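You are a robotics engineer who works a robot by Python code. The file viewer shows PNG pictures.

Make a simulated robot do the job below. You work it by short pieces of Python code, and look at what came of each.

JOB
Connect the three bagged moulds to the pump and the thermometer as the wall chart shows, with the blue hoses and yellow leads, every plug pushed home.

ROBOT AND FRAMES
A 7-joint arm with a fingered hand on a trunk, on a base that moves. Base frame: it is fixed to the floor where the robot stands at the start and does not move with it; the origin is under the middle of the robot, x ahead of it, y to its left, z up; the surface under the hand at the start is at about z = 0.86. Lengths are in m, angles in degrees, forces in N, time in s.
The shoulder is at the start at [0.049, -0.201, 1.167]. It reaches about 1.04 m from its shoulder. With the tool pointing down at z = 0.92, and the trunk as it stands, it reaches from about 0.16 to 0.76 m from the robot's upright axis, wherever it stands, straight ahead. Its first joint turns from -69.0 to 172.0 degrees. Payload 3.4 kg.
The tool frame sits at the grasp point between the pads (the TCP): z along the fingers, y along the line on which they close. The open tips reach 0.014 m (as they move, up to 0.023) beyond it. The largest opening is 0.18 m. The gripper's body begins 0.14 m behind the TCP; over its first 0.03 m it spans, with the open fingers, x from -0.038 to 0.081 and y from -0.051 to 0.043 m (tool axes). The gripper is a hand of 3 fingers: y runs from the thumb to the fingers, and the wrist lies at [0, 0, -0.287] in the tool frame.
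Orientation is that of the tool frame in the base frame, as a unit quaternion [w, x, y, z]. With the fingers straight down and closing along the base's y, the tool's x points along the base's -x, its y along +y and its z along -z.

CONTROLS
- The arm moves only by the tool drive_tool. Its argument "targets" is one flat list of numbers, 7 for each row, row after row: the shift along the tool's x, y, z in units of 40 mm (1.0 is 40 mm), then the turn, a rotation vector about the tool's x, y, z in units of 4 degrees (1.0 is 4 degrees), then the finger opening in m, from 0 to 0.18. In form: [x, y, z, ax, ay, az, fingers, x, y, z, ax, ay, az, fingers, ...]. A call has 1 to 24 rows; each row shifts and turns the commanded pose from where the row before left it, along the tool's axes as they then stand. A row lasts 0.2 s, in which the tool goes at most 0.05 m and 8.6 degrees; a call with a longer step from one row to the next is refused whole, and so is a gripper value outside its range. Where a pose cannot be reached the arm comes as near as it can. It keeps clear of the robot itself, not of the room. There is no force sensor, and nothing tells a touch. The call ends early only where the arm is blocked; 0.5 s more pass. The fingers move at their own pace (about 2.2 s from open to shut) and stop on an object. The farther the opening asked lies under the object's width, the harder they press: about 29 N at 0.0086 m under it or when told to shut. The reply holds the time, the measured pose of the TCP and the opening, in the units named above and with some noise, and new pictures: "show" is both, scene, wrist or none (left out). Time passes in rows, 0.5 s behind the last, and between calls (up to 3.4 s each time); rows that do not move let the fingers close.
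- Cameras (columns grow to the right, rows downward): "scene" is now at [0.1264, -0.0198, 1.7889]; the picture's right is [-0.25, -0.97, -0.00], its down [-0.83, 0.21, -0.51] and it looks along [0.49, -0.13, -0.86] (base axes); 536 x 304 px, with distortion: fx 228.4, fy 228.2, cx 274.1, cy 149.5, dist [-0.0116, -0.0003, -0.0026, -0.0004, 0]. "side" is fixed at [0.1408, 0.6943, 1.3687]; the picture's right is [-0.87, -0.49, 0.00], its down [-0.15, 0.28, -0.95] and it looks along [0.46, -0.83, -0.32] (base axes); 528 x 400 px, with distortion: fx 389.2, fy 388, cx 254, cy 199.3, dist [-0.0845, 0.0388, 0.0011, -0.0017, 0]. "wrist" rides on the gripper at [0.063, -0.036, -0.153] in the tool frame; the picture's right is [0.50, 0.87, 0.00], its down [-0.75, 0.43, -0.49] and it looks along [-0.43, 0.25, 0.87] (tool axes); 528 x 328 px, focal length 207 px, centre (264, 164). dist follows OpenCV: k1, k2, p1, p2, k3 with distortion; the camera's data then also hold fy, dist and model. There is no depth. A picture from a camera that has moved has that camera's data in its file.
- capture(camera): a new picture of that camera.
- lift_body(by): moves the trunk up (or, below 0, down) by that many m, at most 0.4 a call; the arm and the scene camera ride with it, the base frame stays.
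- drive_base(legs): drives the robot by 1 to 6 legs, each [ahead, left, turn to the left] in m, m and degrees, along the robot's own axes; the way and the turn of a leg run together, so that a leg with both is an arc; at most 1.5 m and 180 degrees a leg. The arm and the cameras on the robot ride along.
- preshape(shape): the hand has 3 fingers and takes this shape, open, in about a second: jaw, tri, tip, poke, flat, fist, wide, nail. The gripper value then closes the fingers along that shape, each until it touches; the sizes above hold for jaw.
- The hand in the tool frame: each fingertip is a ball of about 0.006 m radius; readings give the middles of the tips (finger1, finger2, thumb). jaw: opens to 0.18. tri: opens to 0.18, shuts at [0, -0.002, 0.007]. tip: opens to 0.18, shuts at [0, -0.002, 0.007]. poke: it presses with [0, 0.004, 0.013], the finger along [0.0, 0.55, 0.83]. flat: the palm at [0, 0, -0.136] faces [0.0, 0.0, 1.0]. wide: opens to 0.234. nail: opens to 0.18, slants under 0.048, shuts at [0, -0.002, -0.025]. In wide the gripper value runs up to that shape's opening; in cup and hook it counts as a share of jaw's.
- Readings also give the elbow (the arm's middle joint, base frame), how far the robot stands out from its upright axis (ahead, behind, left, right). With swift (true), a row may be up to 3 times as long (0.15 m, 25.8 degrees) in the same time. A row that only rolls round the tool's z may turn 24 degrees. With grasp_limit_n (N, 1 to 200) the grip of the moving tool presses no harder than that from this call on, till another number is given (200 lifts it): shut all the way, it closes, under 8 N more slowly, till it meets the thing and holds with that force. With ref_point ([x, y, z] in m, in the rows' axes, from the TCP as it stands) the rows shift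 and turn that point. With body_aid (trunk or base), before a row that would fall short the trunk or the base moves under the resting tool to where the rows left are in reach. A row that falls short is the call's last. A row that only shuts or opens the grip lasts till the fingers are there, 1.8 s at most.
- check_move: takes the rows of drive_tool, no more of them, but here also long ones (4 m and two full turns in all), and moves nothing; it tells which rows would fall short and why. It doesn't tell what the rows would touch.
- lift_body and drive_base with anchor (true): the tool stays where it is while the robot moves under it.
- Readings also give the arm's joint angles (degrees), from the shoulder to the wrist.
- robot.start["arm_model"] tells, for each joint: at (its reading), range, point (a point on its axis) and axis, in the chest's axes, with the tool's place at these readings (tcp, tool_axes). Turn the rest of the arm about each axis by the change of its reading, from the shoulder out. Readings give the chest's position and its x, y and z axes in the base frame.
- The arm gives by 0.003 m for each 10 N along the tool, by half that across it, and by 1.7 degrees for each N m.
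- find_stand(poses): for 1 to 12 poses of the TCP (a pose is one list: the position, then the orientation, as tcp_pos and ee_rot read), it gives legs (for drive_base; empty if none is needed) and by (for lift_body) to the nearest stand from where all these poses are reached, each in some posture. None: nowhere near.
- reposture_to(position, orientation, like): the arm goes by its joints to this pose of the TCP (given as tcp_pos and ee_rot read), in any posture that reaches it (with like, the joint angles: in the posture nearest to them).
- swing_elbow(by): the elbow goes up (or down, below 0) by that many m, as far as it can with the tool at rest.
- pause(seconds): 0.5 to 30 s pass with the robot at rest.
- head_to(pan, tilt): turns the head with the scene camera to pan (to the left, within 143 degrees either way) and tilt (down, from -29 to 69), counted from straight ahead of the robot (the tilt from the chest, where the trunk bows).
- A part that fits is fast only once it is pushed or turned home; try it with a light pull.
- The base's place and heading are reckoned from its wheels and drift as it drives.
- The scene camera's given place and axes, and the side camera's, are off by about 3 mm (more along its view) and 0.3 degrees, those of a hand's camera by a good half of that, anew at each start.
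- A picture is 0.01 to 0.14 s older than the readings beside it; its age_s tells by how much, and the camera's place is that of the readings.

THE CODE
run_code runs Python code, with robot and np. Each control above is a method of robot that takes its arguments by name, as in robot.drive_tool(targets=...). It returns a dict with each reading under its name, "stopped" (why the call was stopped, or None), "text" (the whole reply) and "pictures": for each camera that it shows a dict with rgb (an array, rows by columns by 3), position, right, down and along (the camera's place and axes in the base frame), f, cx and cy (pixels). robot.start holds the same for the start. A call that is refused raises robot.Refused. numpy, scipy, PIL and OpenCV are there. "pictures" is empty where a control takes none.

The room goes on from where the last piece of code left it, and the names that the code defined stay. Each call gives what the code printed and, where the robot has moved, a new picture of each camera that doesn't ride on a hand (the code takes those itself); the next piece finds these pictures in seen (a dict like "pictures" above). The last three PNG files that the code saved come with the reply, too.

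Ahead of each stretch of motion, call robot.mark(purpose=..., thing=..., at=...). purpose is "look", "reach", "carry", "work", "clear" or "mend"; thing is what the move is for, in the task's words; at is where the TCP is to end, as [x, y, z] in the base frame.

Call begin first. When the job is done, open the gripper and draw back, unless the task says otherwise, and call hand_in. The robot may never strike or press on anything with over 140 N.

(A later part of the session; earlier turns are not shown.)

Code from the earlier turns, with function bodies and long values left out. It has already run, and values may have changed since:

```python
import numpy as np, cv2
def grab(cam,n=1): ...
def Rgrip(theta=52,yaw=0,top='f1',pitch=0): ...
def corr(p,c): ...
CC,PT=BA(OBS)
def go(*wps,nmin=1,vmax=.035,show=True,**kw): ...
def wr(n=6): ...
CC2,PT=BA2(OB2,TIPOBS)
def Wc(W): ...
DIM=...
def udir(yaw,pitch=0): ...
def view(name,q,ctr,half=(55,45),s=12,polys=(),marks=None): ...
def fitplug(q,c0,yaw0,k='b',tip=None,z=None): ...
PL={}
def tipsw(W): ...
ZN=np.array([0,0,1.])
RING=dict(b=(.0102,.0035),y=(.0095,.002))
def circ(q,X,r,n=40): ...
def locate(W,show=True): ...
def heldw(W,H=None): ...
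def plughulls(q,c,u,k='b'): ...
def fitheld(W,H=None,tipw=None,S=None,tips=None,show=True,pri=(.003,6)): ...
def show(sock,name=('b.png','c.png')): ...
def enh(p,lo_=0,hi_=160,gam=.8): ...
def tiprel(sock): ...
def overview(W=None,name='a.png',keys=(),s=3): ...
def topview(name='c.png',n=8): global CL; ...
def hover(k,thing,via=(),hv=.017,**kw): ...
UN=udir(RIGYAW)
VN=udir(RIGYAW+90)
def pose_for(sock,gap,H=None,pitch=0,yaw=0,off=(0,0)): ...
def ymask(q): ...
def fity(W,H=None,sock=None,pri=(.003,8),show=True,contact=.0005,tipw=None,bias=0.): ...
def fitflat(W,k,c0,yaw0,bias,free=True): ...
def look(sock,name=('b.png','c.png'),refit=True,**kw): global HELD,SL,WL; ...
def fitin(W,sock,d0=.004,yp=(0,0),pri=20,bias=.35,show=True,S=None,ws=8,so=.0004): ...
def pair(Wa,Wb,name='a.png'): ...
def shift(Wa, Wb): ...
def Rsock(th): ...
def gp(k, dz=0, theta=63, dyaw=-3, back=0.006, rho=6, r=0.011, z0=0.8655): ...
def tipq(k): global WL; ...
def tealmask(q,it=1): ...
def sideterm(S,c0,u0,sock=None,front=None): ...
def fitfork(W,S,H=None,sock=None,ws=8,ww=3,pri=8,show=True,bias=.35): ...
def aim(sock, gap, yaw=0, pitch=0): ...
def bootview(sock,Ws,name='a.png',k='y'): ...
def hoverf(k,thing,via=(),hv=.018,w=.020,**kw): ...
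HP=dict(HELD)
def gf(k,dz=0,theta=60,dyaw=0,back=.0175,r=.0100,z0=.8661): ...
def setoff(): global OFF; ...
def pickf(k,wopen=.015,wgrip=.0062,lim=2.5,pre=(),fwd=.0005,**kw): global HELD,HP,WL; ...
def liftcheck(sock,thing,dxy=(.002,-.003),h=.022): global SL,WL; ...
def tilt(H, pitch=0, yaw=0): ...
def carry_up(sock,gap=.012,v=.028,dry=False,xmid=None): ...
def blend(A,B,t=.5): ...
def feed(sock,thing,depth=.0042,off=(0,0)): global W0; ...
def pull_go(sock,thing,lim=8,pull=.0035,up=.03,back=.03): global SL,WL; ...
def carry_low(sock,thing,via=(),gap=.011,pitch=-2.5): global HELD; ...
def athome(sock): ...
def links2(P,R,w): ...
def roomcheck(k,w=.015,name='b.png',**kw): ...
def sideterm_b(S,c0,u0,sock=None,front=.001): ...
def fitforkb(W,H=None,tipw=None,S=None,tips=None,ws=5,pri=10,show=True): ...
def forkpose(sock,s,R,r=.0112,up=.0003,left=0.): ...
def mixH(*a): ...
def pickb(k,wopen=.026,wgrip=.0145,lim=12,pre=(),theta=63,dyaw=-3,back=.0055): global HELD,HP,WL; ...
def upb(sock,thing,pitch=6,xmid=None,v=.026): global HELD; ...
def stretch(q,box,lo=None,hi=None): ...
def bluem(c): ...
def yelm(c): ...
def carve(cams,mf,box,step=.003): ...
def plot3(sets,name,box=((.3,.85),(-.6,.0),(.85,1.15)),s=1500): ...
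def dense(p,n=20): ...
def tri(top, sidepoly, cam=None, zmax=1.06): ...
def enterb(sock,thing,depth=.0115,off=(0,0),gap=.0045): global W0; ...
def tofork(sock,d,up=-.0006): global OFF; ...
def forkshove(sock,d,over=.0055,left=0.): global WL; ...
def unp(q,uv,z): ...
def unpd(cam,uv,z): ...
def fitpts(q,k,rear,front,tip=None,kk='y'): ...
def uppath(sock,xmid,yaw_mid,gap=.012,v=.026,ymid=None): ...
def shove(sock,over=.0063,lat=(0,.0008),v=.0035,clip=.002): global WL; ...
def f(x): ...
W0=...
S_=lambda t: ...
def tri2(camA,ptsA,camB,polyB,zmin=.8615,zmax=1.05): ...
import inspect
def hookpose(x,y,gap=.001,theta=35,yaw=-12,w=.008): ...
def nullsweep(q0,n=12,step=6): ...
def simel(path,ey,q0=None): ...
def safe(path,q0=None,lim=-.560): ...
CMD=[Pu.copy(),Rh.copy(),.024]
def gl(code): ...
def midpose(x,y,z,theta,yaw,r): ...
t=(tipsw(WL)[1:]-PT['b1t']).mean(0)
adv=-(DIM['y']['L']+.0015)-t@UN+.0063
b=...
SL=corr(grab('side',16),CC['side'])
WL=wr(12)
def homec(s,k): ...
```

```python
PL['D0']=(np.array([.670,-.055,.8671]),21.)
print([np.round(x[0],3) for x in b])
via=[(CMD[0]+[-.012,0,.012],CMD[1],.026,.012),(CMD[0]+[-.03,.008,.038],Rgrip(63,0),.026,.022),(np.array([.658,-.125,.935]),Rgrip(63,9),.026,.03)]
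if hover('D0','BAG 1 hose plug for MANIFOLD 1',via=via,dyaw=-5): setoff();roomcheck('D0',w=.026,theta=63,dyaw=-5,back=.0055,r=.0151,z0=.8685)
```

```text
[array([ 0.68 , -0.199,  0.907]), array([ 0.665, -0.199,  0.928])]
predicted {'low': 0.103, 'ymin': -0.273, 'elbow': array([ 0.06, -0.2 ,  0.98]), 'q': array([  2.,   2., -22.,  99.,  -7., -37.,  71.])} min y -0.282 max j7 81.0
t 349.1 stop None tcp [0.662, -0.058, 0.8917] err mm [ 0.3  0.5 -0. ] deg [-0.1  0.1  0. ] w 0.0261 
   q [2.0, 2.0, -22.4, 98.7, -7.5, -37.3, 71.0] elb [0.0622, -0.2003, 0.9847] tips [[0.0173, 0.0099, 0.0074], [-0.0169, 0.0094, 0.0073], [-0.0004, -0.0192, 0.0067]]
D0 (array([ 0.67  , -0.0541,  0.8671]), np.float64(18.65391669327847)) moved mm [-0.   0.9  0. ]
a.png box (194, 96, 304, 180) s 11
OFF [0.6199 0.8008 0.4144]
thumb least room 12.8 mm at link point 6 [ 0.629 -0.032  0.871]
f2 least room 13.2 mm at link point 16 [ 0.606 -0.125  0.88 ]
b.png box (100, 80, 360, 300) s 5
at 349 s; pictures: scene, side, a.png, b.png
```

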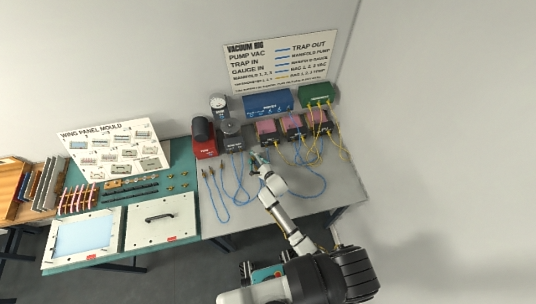

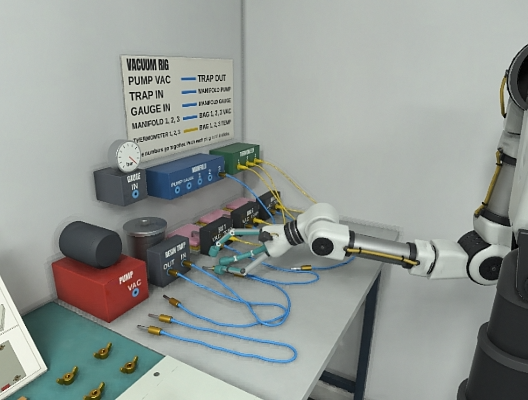

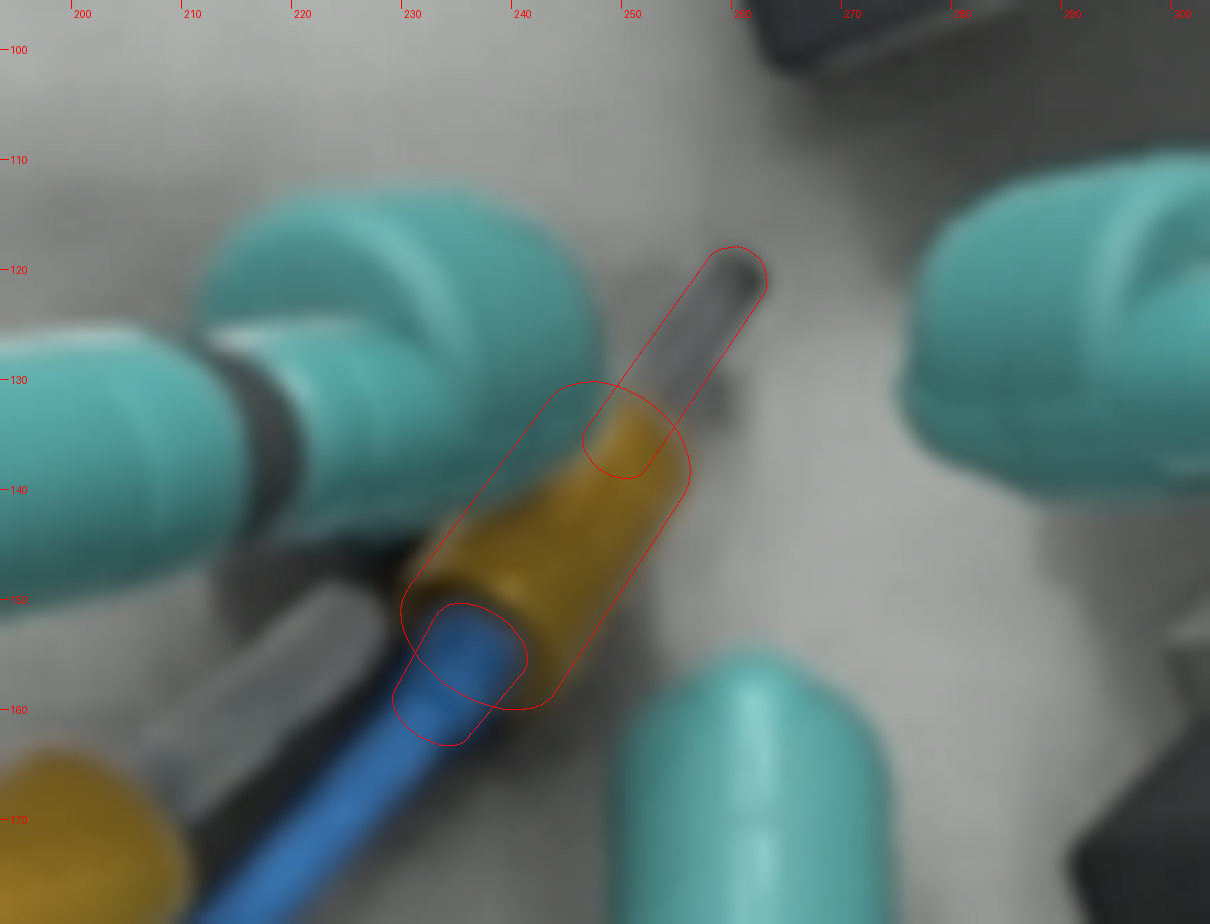

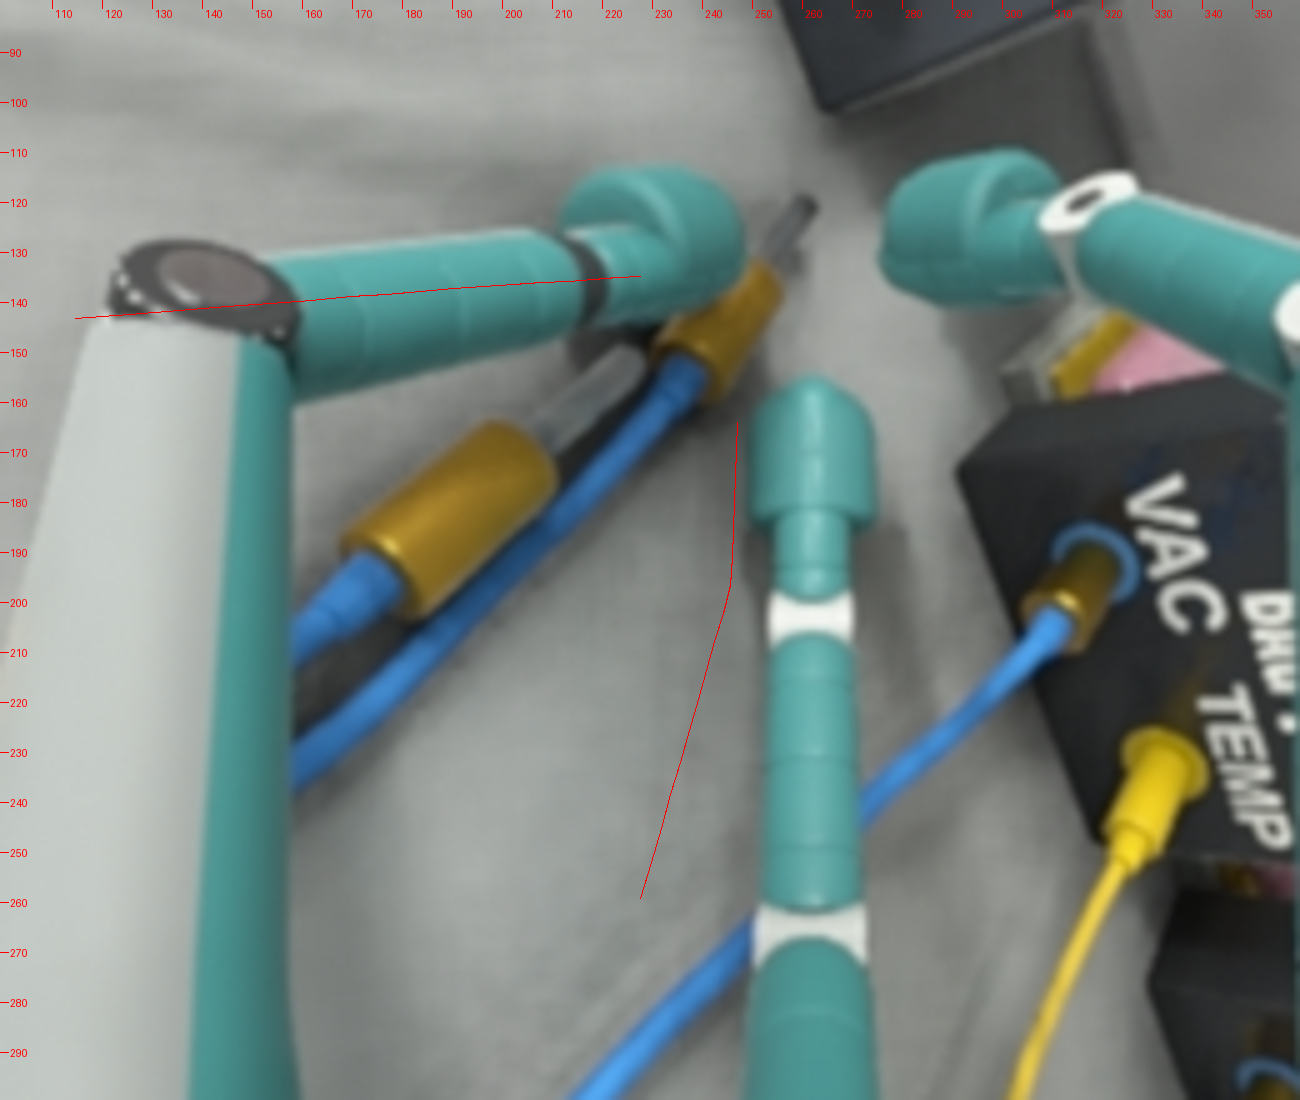

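```python
Wd0=WL;PL['C1']=fitplug(Wc(WL),*PL['C1'],k='b');print(PL['C1'])
ok=pickb('D0',dyaw=-3);print(ok)
```

```text
(array([ 0.6053, -0.058 ,  0.8671]), np.float64(8.482829146615481))
t 350.4 stop None tcp [0.662, -0.0566, 0.879] err mm [0.6 0.8 2.2] deg [ 0.   0.1 -0.3] w 0.0262 
   q [1.6, 0.8, -21.8, 96.4, -8.7, -35.1, 71.0] elb [0.0608, -0.1902, 0.9837] tips [[0.0173, 0.0099, 0.0074], [-0.0157, 0.0101, 0.0079], [-0.0004, -0.0192, 0.0067]]
t 351.2 stop None tcp [0.661, -0.0566, 0.8755] err mm [-0.4  0.8 -0.3] deg [ 0.   0.2 -0.1] w 0.016 
   q [1.5, 0.8, -21.7, 96.2, -8.6, -34.9, 71.0] elb [0.0601, -0.1941, 0.9853] tips [[0.0067, 0.0044, 0.0049], [-0.0104, 0.0083, 0.007], [0.0005, -0.0127, 0.007]]
D0 (array([ 0.6712, -0.055 ,  0.8671]), np.float64(17.599111124614602)) moved mm [ 1.3 -0.9  0. ]
a.png box (209, 93, 319, 177) s 11
fit-cmd mm [0.1 0.4 0.2] deg [ 0.    0.15 -0.06]
along [-1.9 -6.3 -6. ] left [  0.3 -11.5  12.2] z [880.8 868.4 867.5]
a.png box (225, 100, 305, 170) s 12
held c [-3.3 -1.  12.9] [0.412 0.198 0.889]
True
at 351 s; pictures: scene, side, a.png
```

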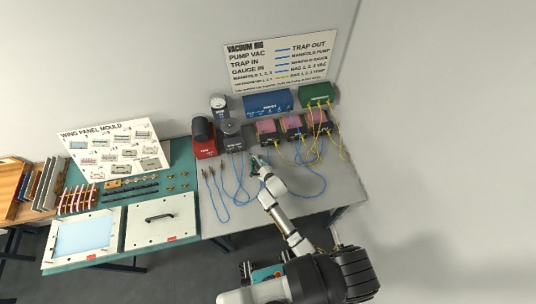

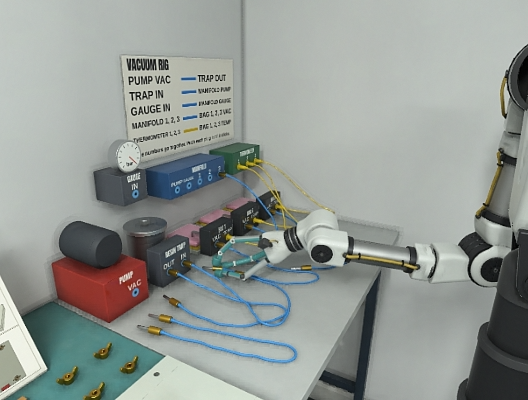

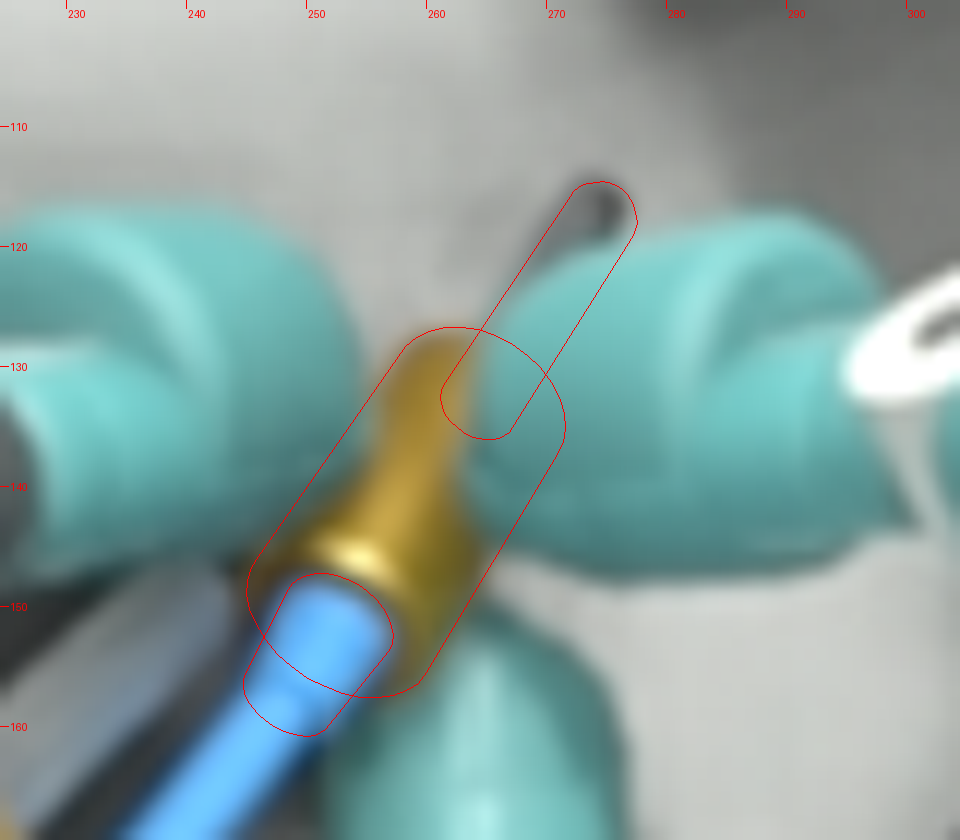

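```python
print(upb('m1','BAG 1 hose plug to MANIFOLD 1',pitch=6,xmid=.66))
```

```text
13 rows {'low': 0.292, 'ymin': -0.26, 'elbow': array([ 0.21, -0.19,  1.03]), 'q': array([ 24.,  -1., -13., 101., -11., -70.,  76.])} min y -0.267 max j7 76.0
path [[0.662, -0.062, 0.901], [0.664, -0.082, 0.946], [0.671, -0.105, 0.989], [0.687, -0.133, 1.025], [0.712, -0.167, 1.05], [0.741, -0.191, 1.059], [0.757, -0.191, 1.06]]
t 355.8 stop None tcp [0.7575, -0.1916, 1.0617] err mm [ 0.8 -0.7  1.4] deg [0.1 0.1 0.2] w 0.0154 
   q [24.2, 0.0, -13.4, 100.8, -10.4, -69.7, 76.6] elb [0.206, -0.1962, 1.028] tips [[0.0073, 0.0035, 0.0055], [-0.0113, 0.0077, 0.0066], [-0.0004, -0.0143, 0.0065]]
rings {'mG': (-0.1, 0.1, 1.01), 'm1': (0.0, -0.0, 1.01)}
fit-cmd mm [ 0.2 -0.6  0.4] deg [0.04 0.08 0.1 ]
held dx mm [-2.9  0.9 -1.1] yaw,pitch [-1.3 -6.6] tipdist [13.  12.4 12.2] tool c [-3.6 -2.2 10.1] u [0.393 0.212 0.895]
tip-socket mm: along -14.9 left -1.1 up -6.0 | yaw -1.2 pitch -6.7
b.png box (228, 98, 308, 168) s 14
c.png box (181, 162, 237, 198) s 20
a.png box (259, 106, 295, 136) s 26
True
at 356 s; pictures: scene, side, b.png, c.png, a.png
```

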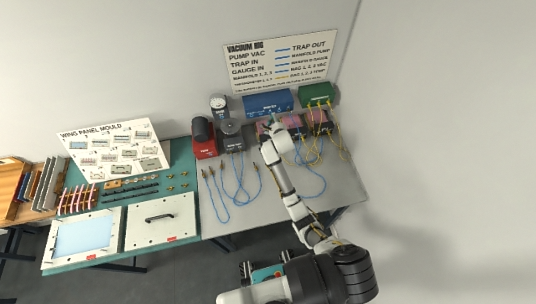

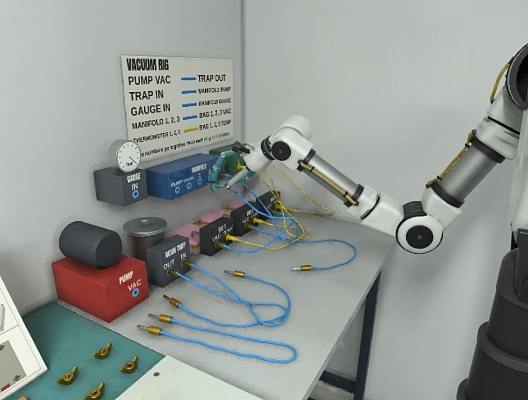

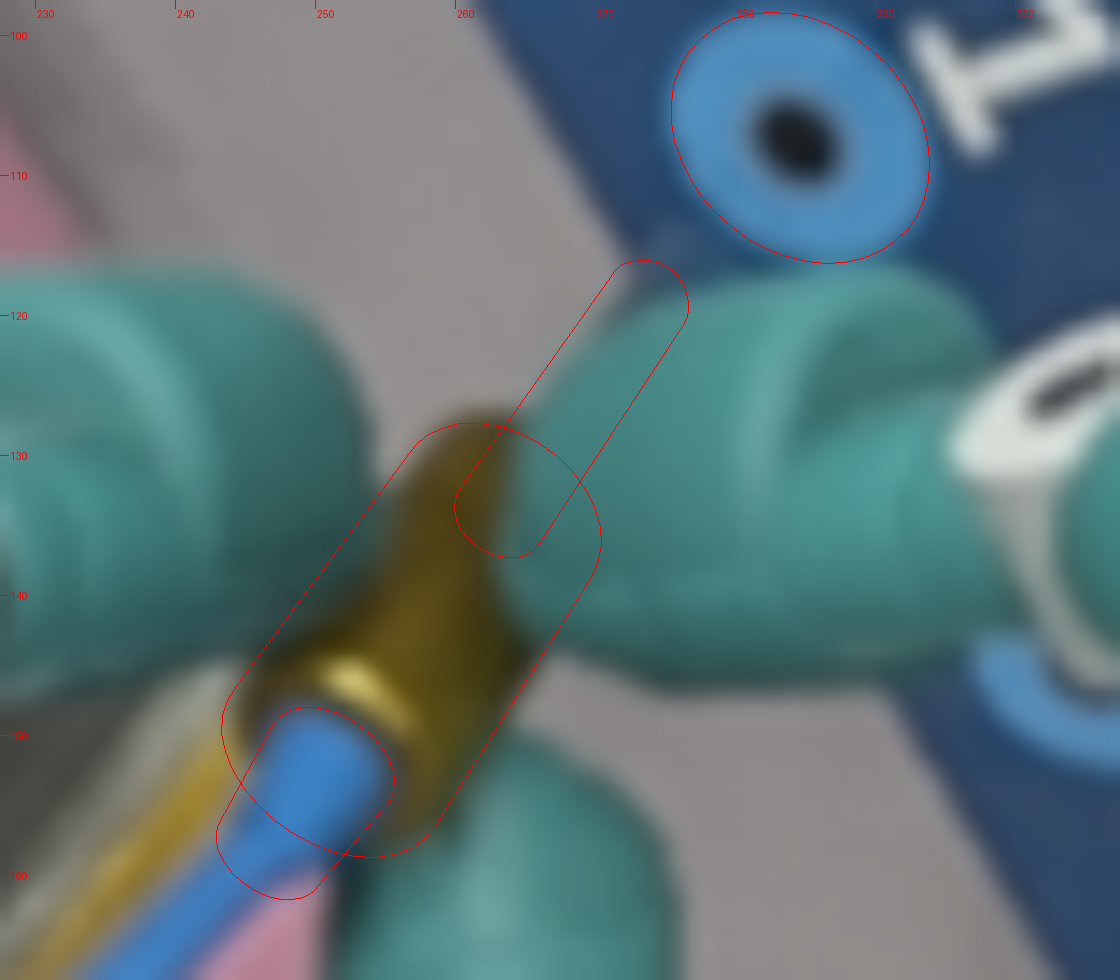

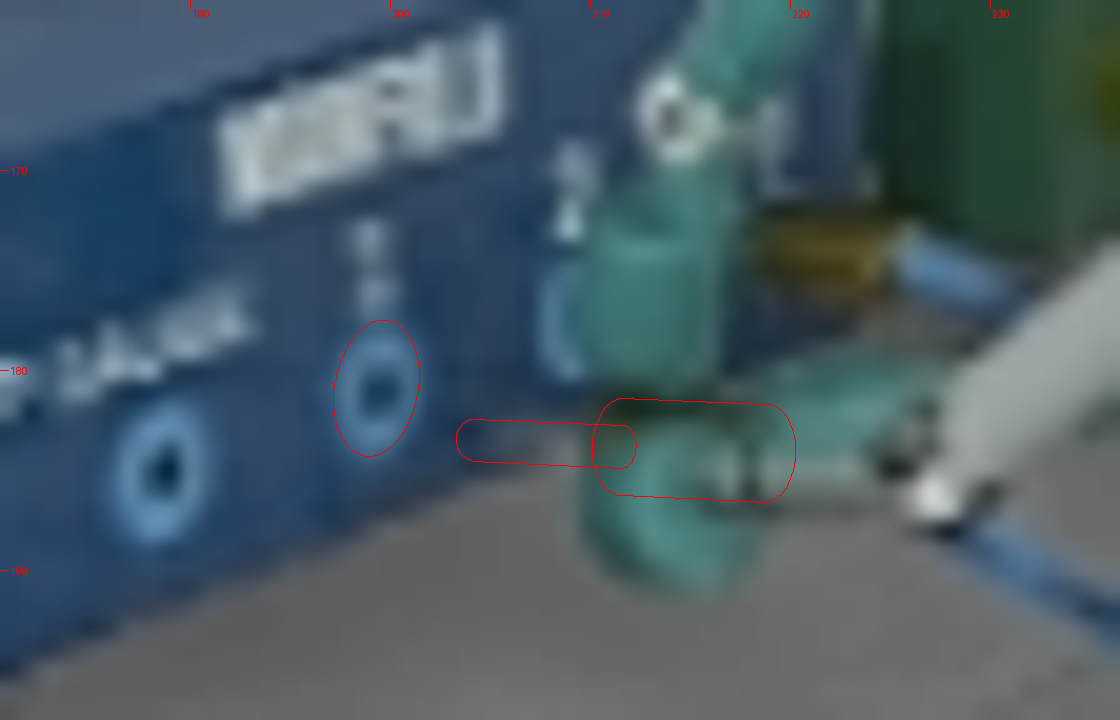

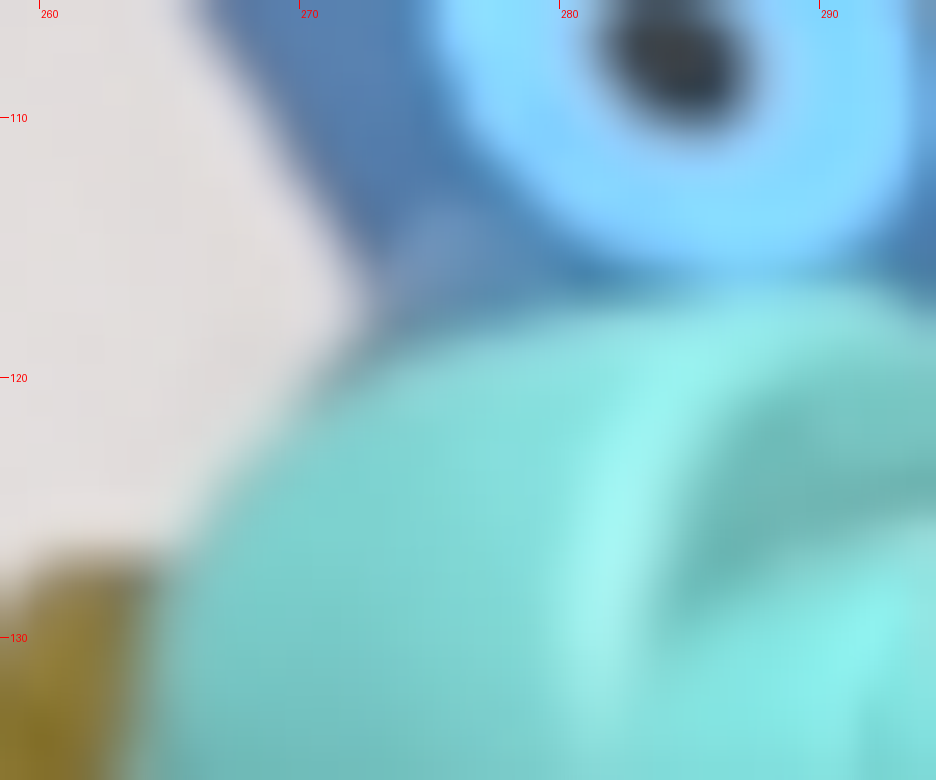

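```python
WL=wr(16);q=locate(WL);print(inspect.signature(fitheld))
HELD=tilt(HP,pitch=2.5);HELD=fitheld(WL,tipw=(276.3,116.2),pri=(.002,2));show('m1')
a=q['rgb'].astype(float);g=np.clip((a[...,0]-55)/(110-55),0,1);im=dict(q);im['rgb']=(np.dstack([g]*3)*255).astype(np.uint8)
view('a.png',im,(274,119),(14,12),34,polys=plughulls(q,*heldw(WL),'b')[1:2])
```

```text
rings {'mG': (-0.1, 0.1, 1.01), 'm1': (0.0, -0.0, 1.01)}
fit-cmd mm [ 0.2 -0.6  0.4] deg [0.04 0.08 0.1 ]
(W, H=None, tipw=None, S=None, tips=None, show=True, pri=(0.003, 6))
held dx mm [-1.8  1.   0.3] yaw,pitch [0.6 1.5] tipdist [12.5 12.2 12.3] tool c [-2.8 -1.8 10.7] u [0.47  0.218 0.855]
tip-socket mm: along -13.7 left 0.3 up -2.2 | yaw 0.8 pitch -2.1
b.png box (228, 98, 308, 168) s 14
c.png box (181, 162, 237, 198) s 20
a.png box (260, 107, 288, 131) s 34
at 356 s; pictures: b.png, c.png, a.png
```

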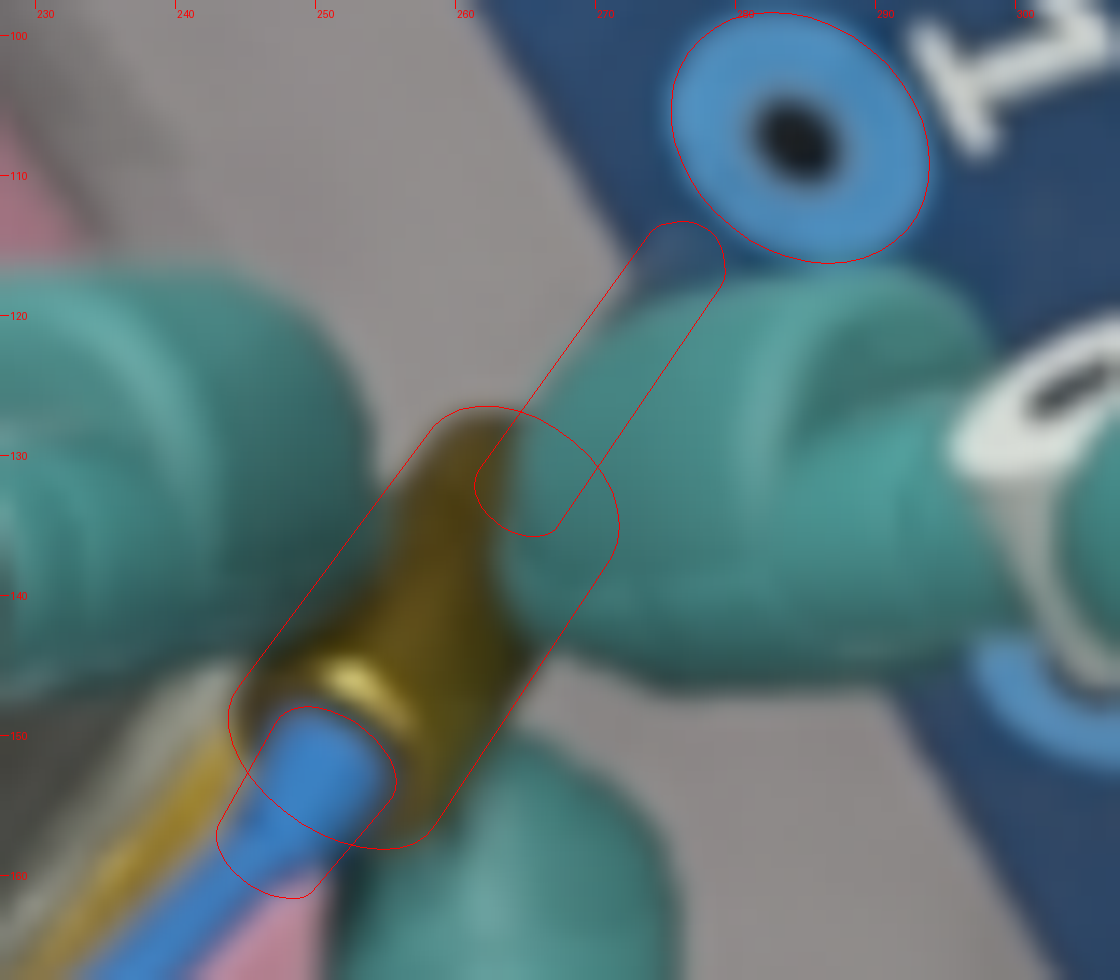

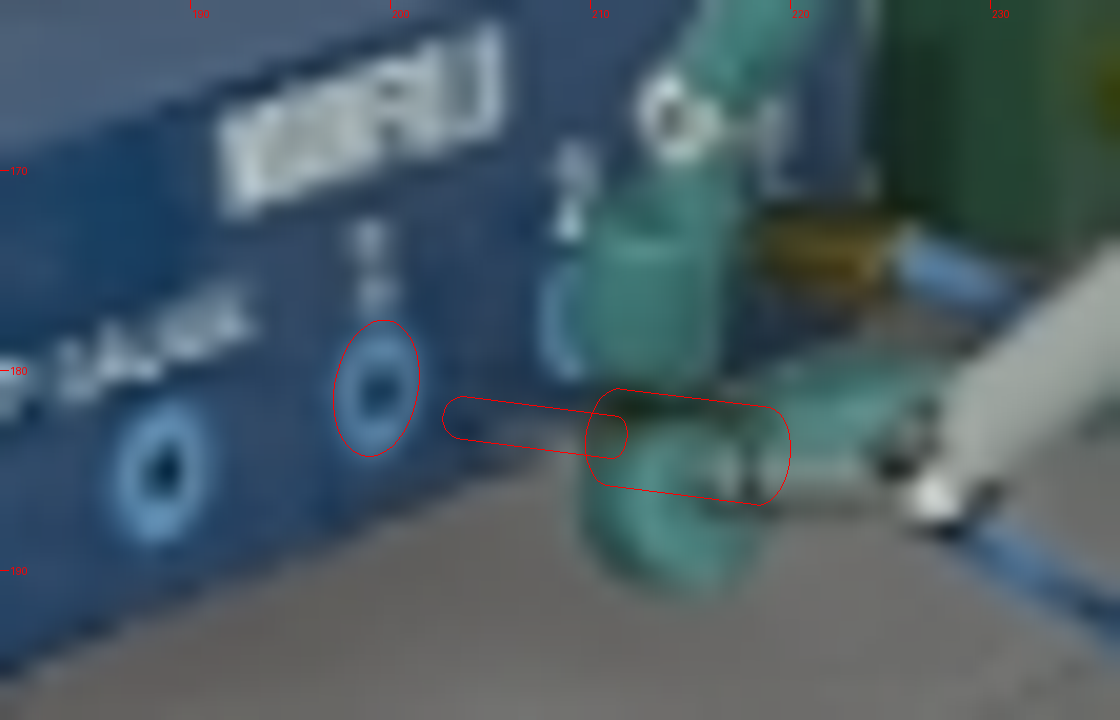

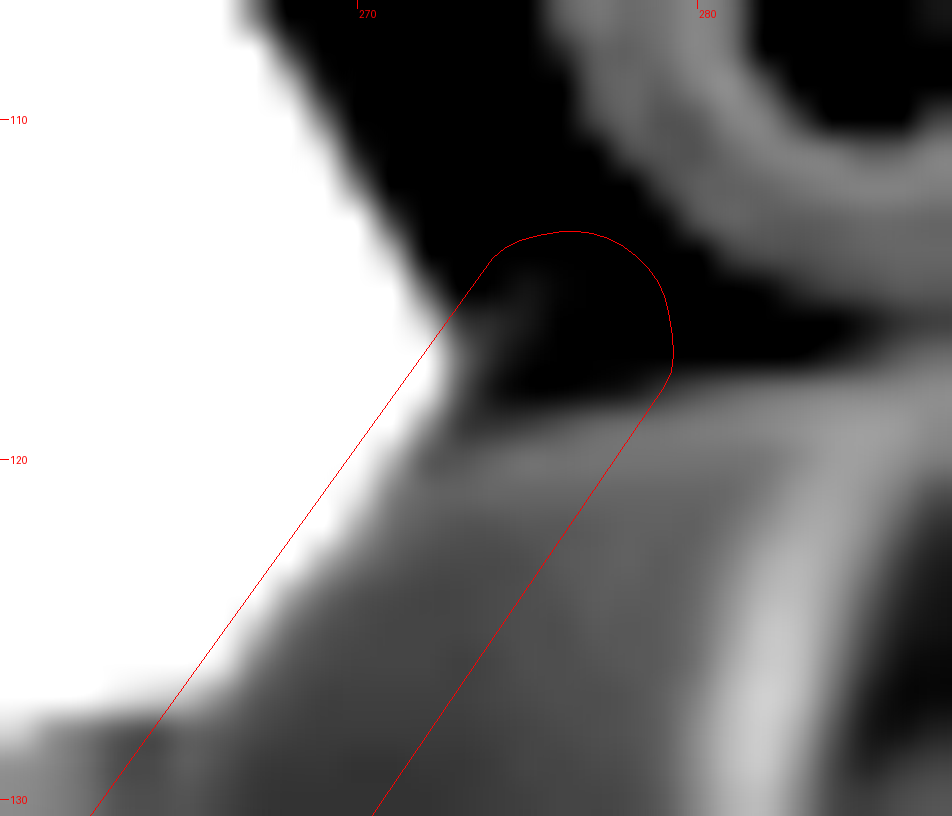

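```python
Hm=dict(HELD);d=enterb('m1','BAG 1 hose plug into MANIFOLD 1');print(d);pair(W0,WL)
```

```text
t 357.9 stop None tcp [0.7803, -0.192, 1.0607] err mm [-1.2 -0.9  0. ] deg [-0.1  0.1 -0.1] w 0.0156 
   q [26.0, -0.7, -13.2, 95.9, -12.4, -64.8, 78.2] elb [0.2144, -0.1881, 1.0385] tips [[0.0073, 0.0035, 0.0055], [-0.0114, 0.0077, 0.0069], [-0.0004, -0.0143, 0.0065]]
rings {'mG': (0.1, -0.0, 1.0), 'm2': (-0.2, -0.0, 1.0)}
fit-cmd mm [ 0.2 -0.3  0.2] deg [ 0.02  0.04 -0.04]
held dx mm [-0.6 -0.3 -0.1] yaw,pitch [-2.6 -0.3] tipdist [12.6 12.2 12.4] tool c [-3.3 -1.8 10.3] u [0.445 0.255 0.859]
tip-socket mm: along 10.9 left -2.0 up -0.4 | yaw -2.7 pitch -0.3
b.png box (228, 98, 308, 168) s 14
c.png box (181, 162, 237, 198) s 20
tips (along,left,up) mm
 [[-29.8   0.7  12.4]
 [-36.5 -12.   -0.4]
 [-36.4  12.6  -1.5]]
0.01086393121629947
at 359 s; pictures: scene, side, b.png, c.png, a.png
```

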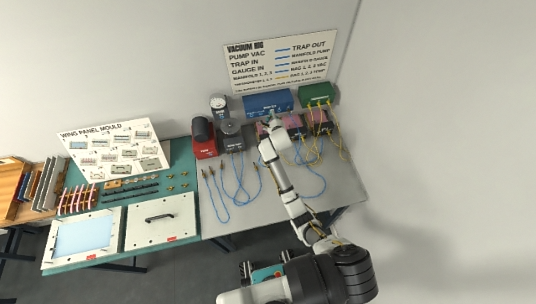

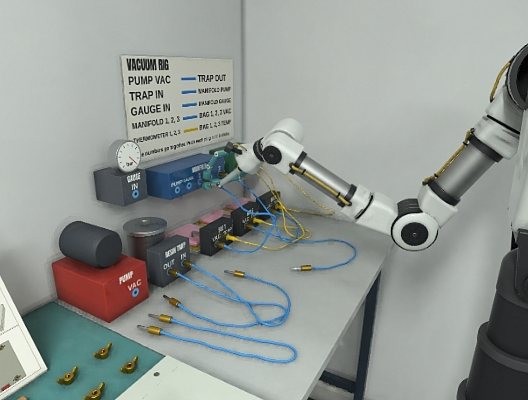

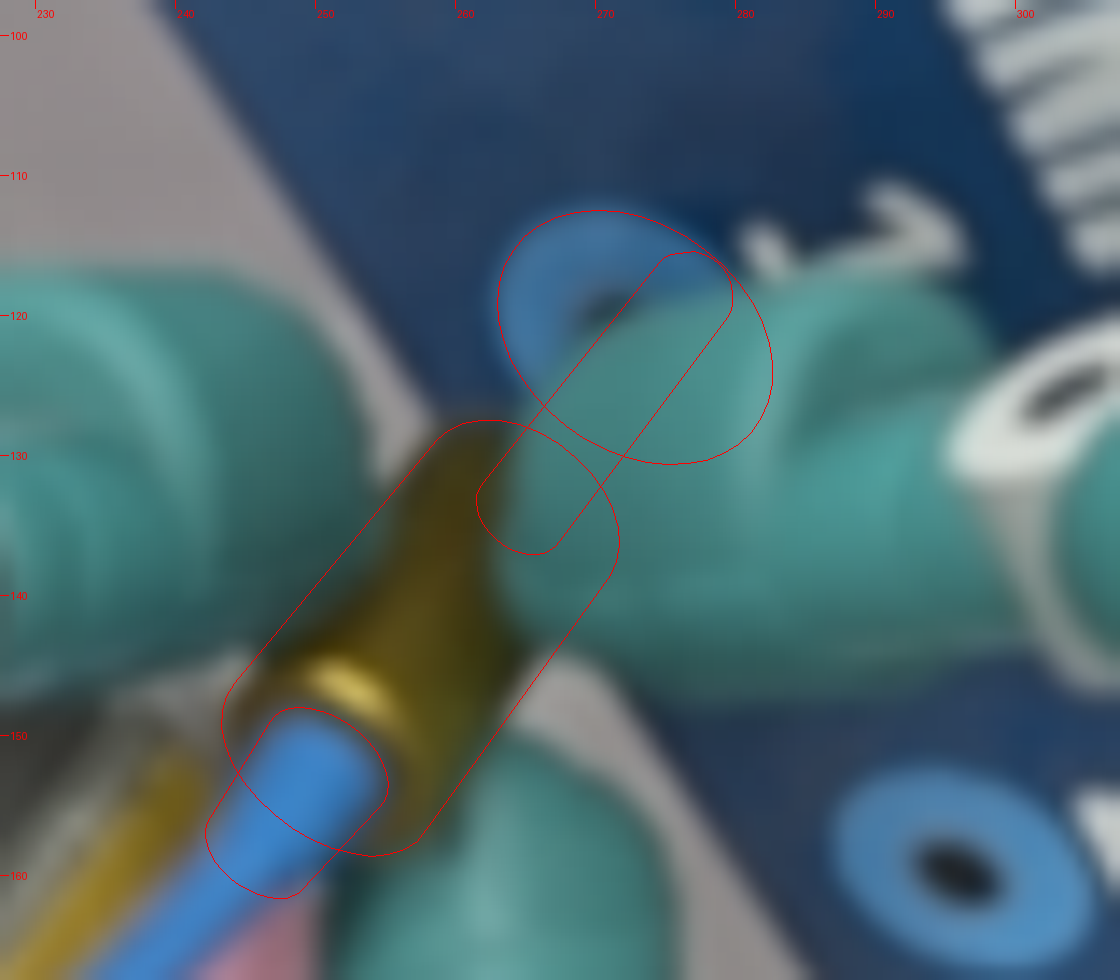

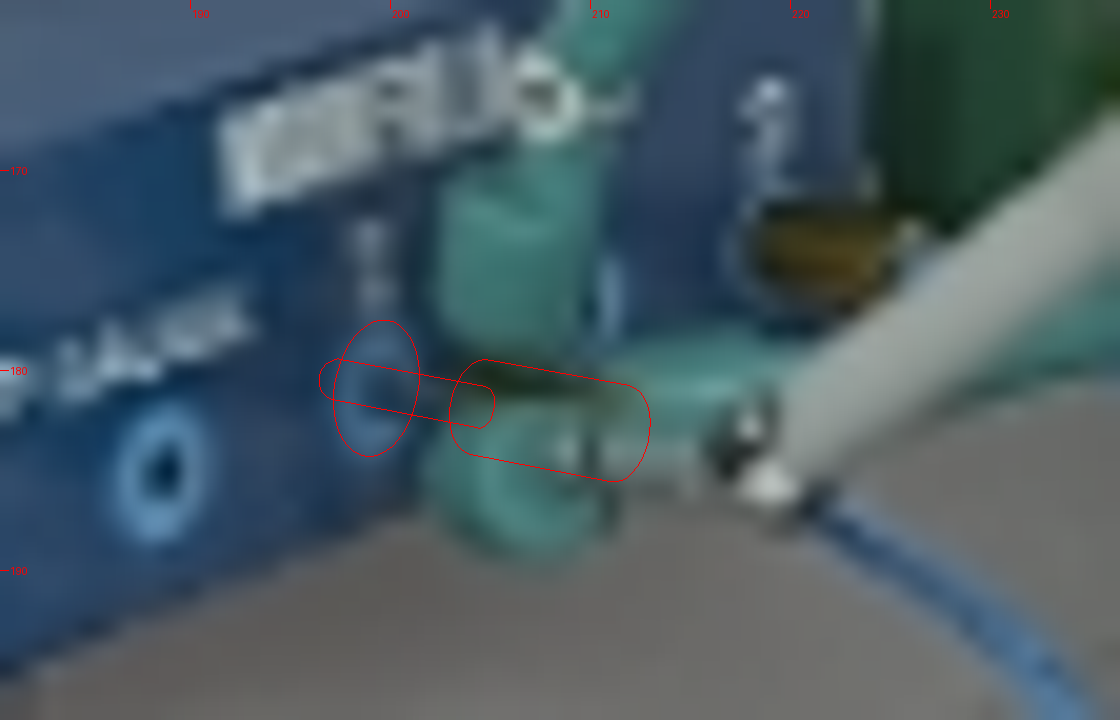

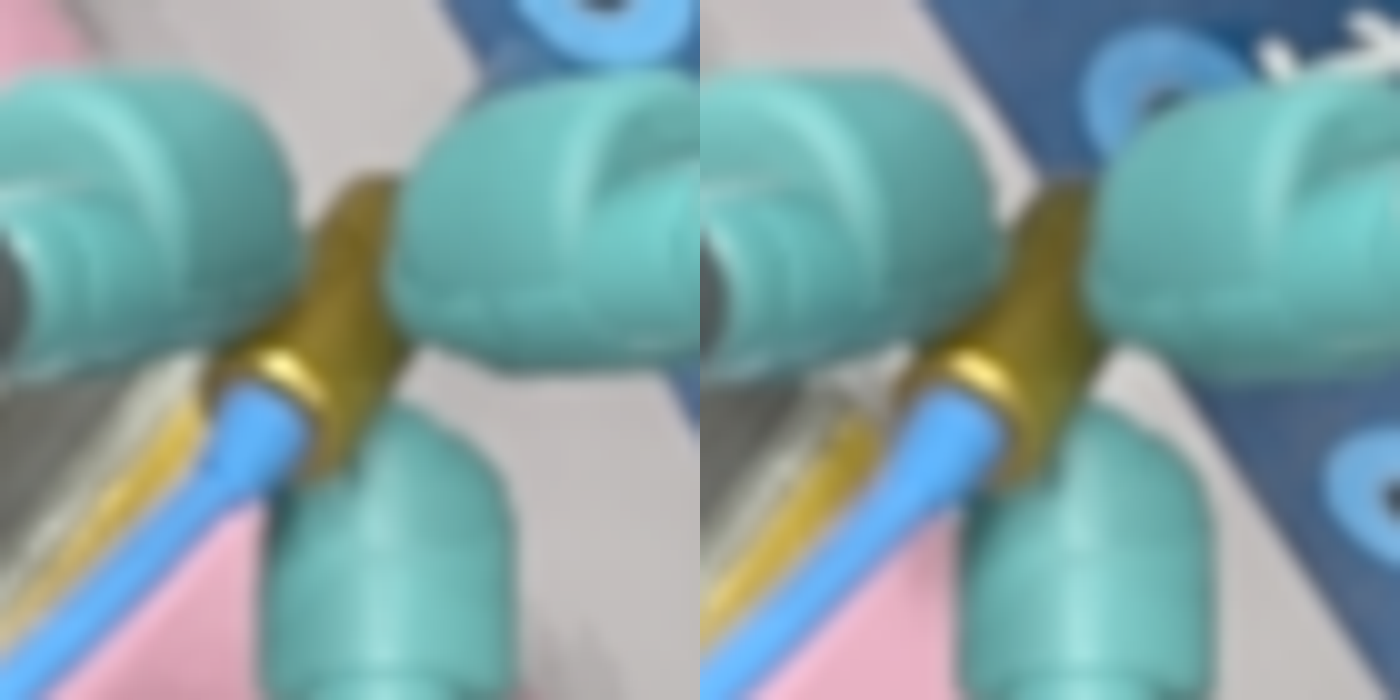

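```python
def finishb(sock,thing):
    global b
    d2=tofork(sock,.0105)
    if not .007<d2<.0145: print('depth odd',d2);return False
    if not forkshove(sock,d2+.0005): print('not home');return False
    b=pull_go(sock,thing,lim=6,pull=.0045);return True
print(finishb('m1','BAG 1 hose plug in MANIFOLD 1'))
```

```text
t 360.7 stop None tcp [0.7637, -0.1919, 1.0614] err mm [-0.3 -0.6  1.5] deg [-0.   0.1  0.1] w 0.0227 
   q [23.1, 0.8, -13.0, 100.4, -9.2, -64.5, 75.4] elb [0.199, -0.1987, 1.0291] tips [[0.0149, 0.0093, 0.007], [-0.0162, 0.0091, 0.0067], [-0.0001, -0.0181, 0.0084]]
rings {'mG': (0.0, 0.1, 1.01), 'm2': (-0.0, -0.2, 1.0)}
fit-cmd mm [0.6 0.1 1.3] deg [0.01 0.08 0.05]
depth mm wrist 10.8 side 6.5 | tips along [-40.9 -54.7 -53.1]
b.png box (221, 94, 311, 170) s 12
c.png box (181, 162, 237, 198) s 18
tips (along,left,up) mm
 [[-40.9  -0.2  20.2]
 [-54.7 -15.6  -3. ]
 [-53.1  16.   -3.6]]
trim [ 0.5 -0.2 -0.7]
rings {'mG': (0.1, -0.0, 1.01), 'm2': (0.0, -0.1, 1.0)}
fit-cmd mm [ 0.7 -0.5  1.1] deg [0.   0.14 0.06]
tips (along,left,up) mm
 [[-46.5  -0.1  10.7]
 [-52.3  -9.2   0.7]
 [-52.    7.2   0.7]]
t 364.5 stop None tcp [0.7881, -0.1918, 1.0612] err mm [-6.6 -0.4  2.4] deg [0.1 0.4 0.1] w 0.0115 
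   q [26.7, 1.1, -13.2, 94.8, -8.2, -62.6, 76.1] elb [0.2191, -0.2038, 1.0352] tips [[0.0058, 0.003, 0.0054], [-0.0096, 0.005, 0.0048], [0.0, -0.0087, 0.0063]]
rings {'mG': (0.1, 0.0, 1.01), 'm2': (-0.4, -0.1, 1.0)}
fit-cmd mm [-5.5 -0.1  1.9] deg [0.07 0.32 0.05]
tips (along,left,up) mm
 [[-23.3   0.9  11. ]
 [-30.   -8.5   0.6]
 [-28.    8.2   1.2]]
advance 30.2, arm gives 5.5
t.png box (233, 118, 283, 168) s 14
pull: hand moved -3.3, arm gives 1.2
rings {'mG': (0.1, 0.1, 1.01), 'm2': (-0.1, -0.1, 1.01)}
fit-cmd mm [ 0.3 -0.6  0.4] deg [0.05 0.09 0.1 ]
depth mm wrist 30.5 side 24.5 | tips along [-20.  -33.7 -34.1]
b.png box (222, 94, 312, 170) s 12
c.png box (181, 162, 237, 198) s 18
t.png box (235, 116, 285, 166) s 14
t.png box (236, 115, 286, 165) s 14
True
at 368 s; pictures: scene, side, c.png, t.png, a.png
```

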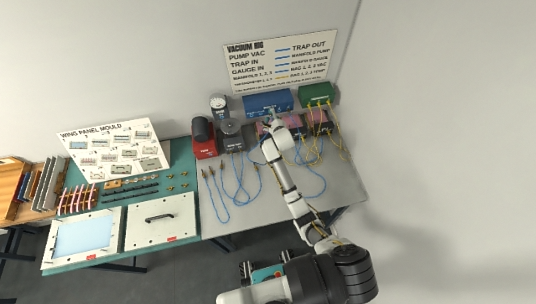

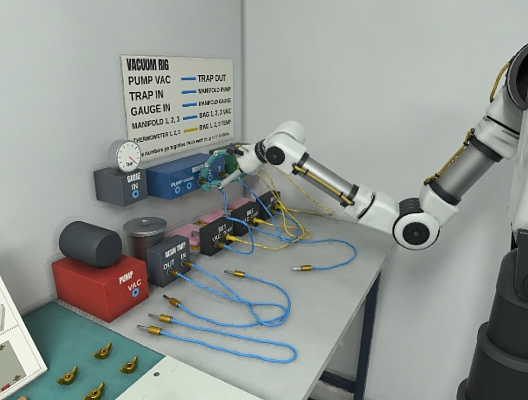

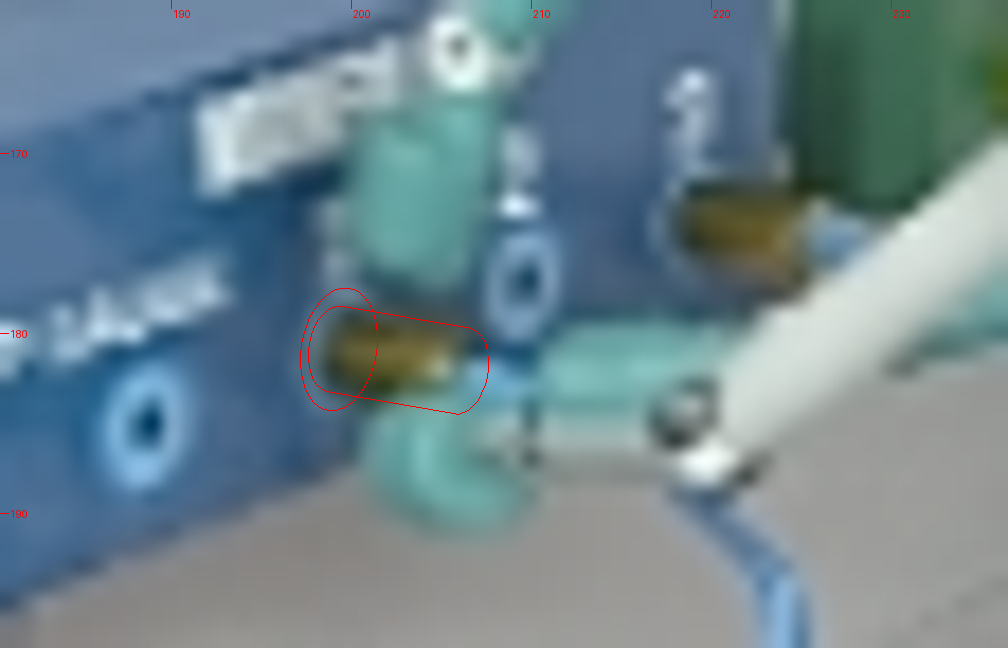

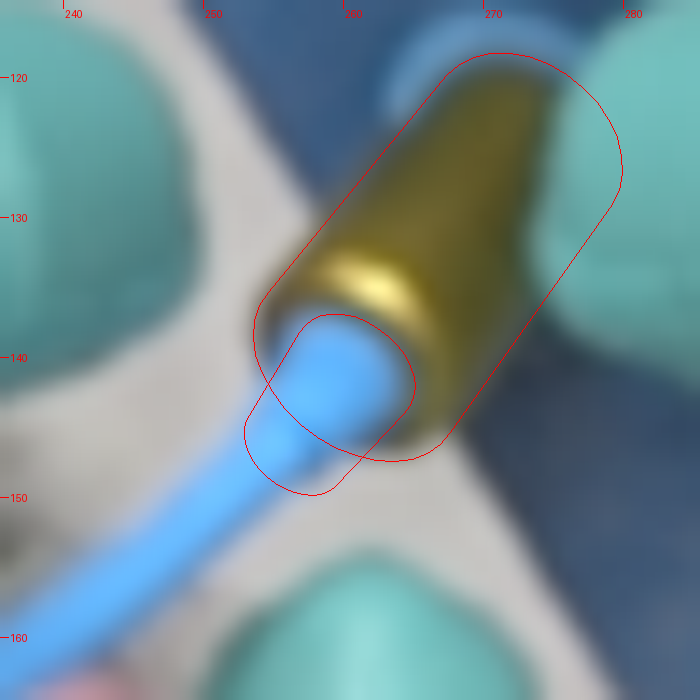

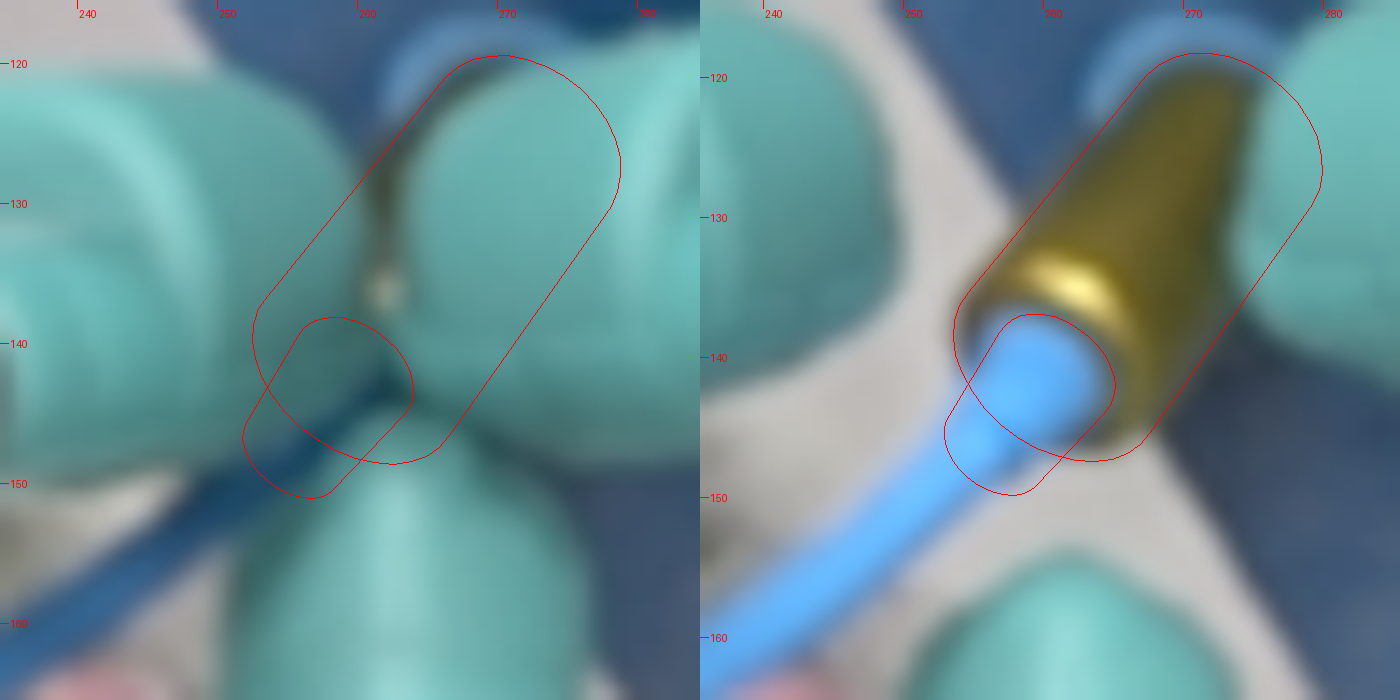

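```python
topview('c.png');PL['E0']=(np.array([.470,-.172,.8671]),33.)
view('a.png',SL,(275,235),(95,65),8,polys=sum([plughulls(SL,PL[k][0],udir(PL[k][1]),'b')[:2] for k in ('E0','C1')],[]));overview(name='b.png')
```

```text
a.png box (180, 170, 370, 300) s 8
b.png box (0, 0, 528, 328) s 3
at 368 s; pictures: c.png, a.png, b.png
```

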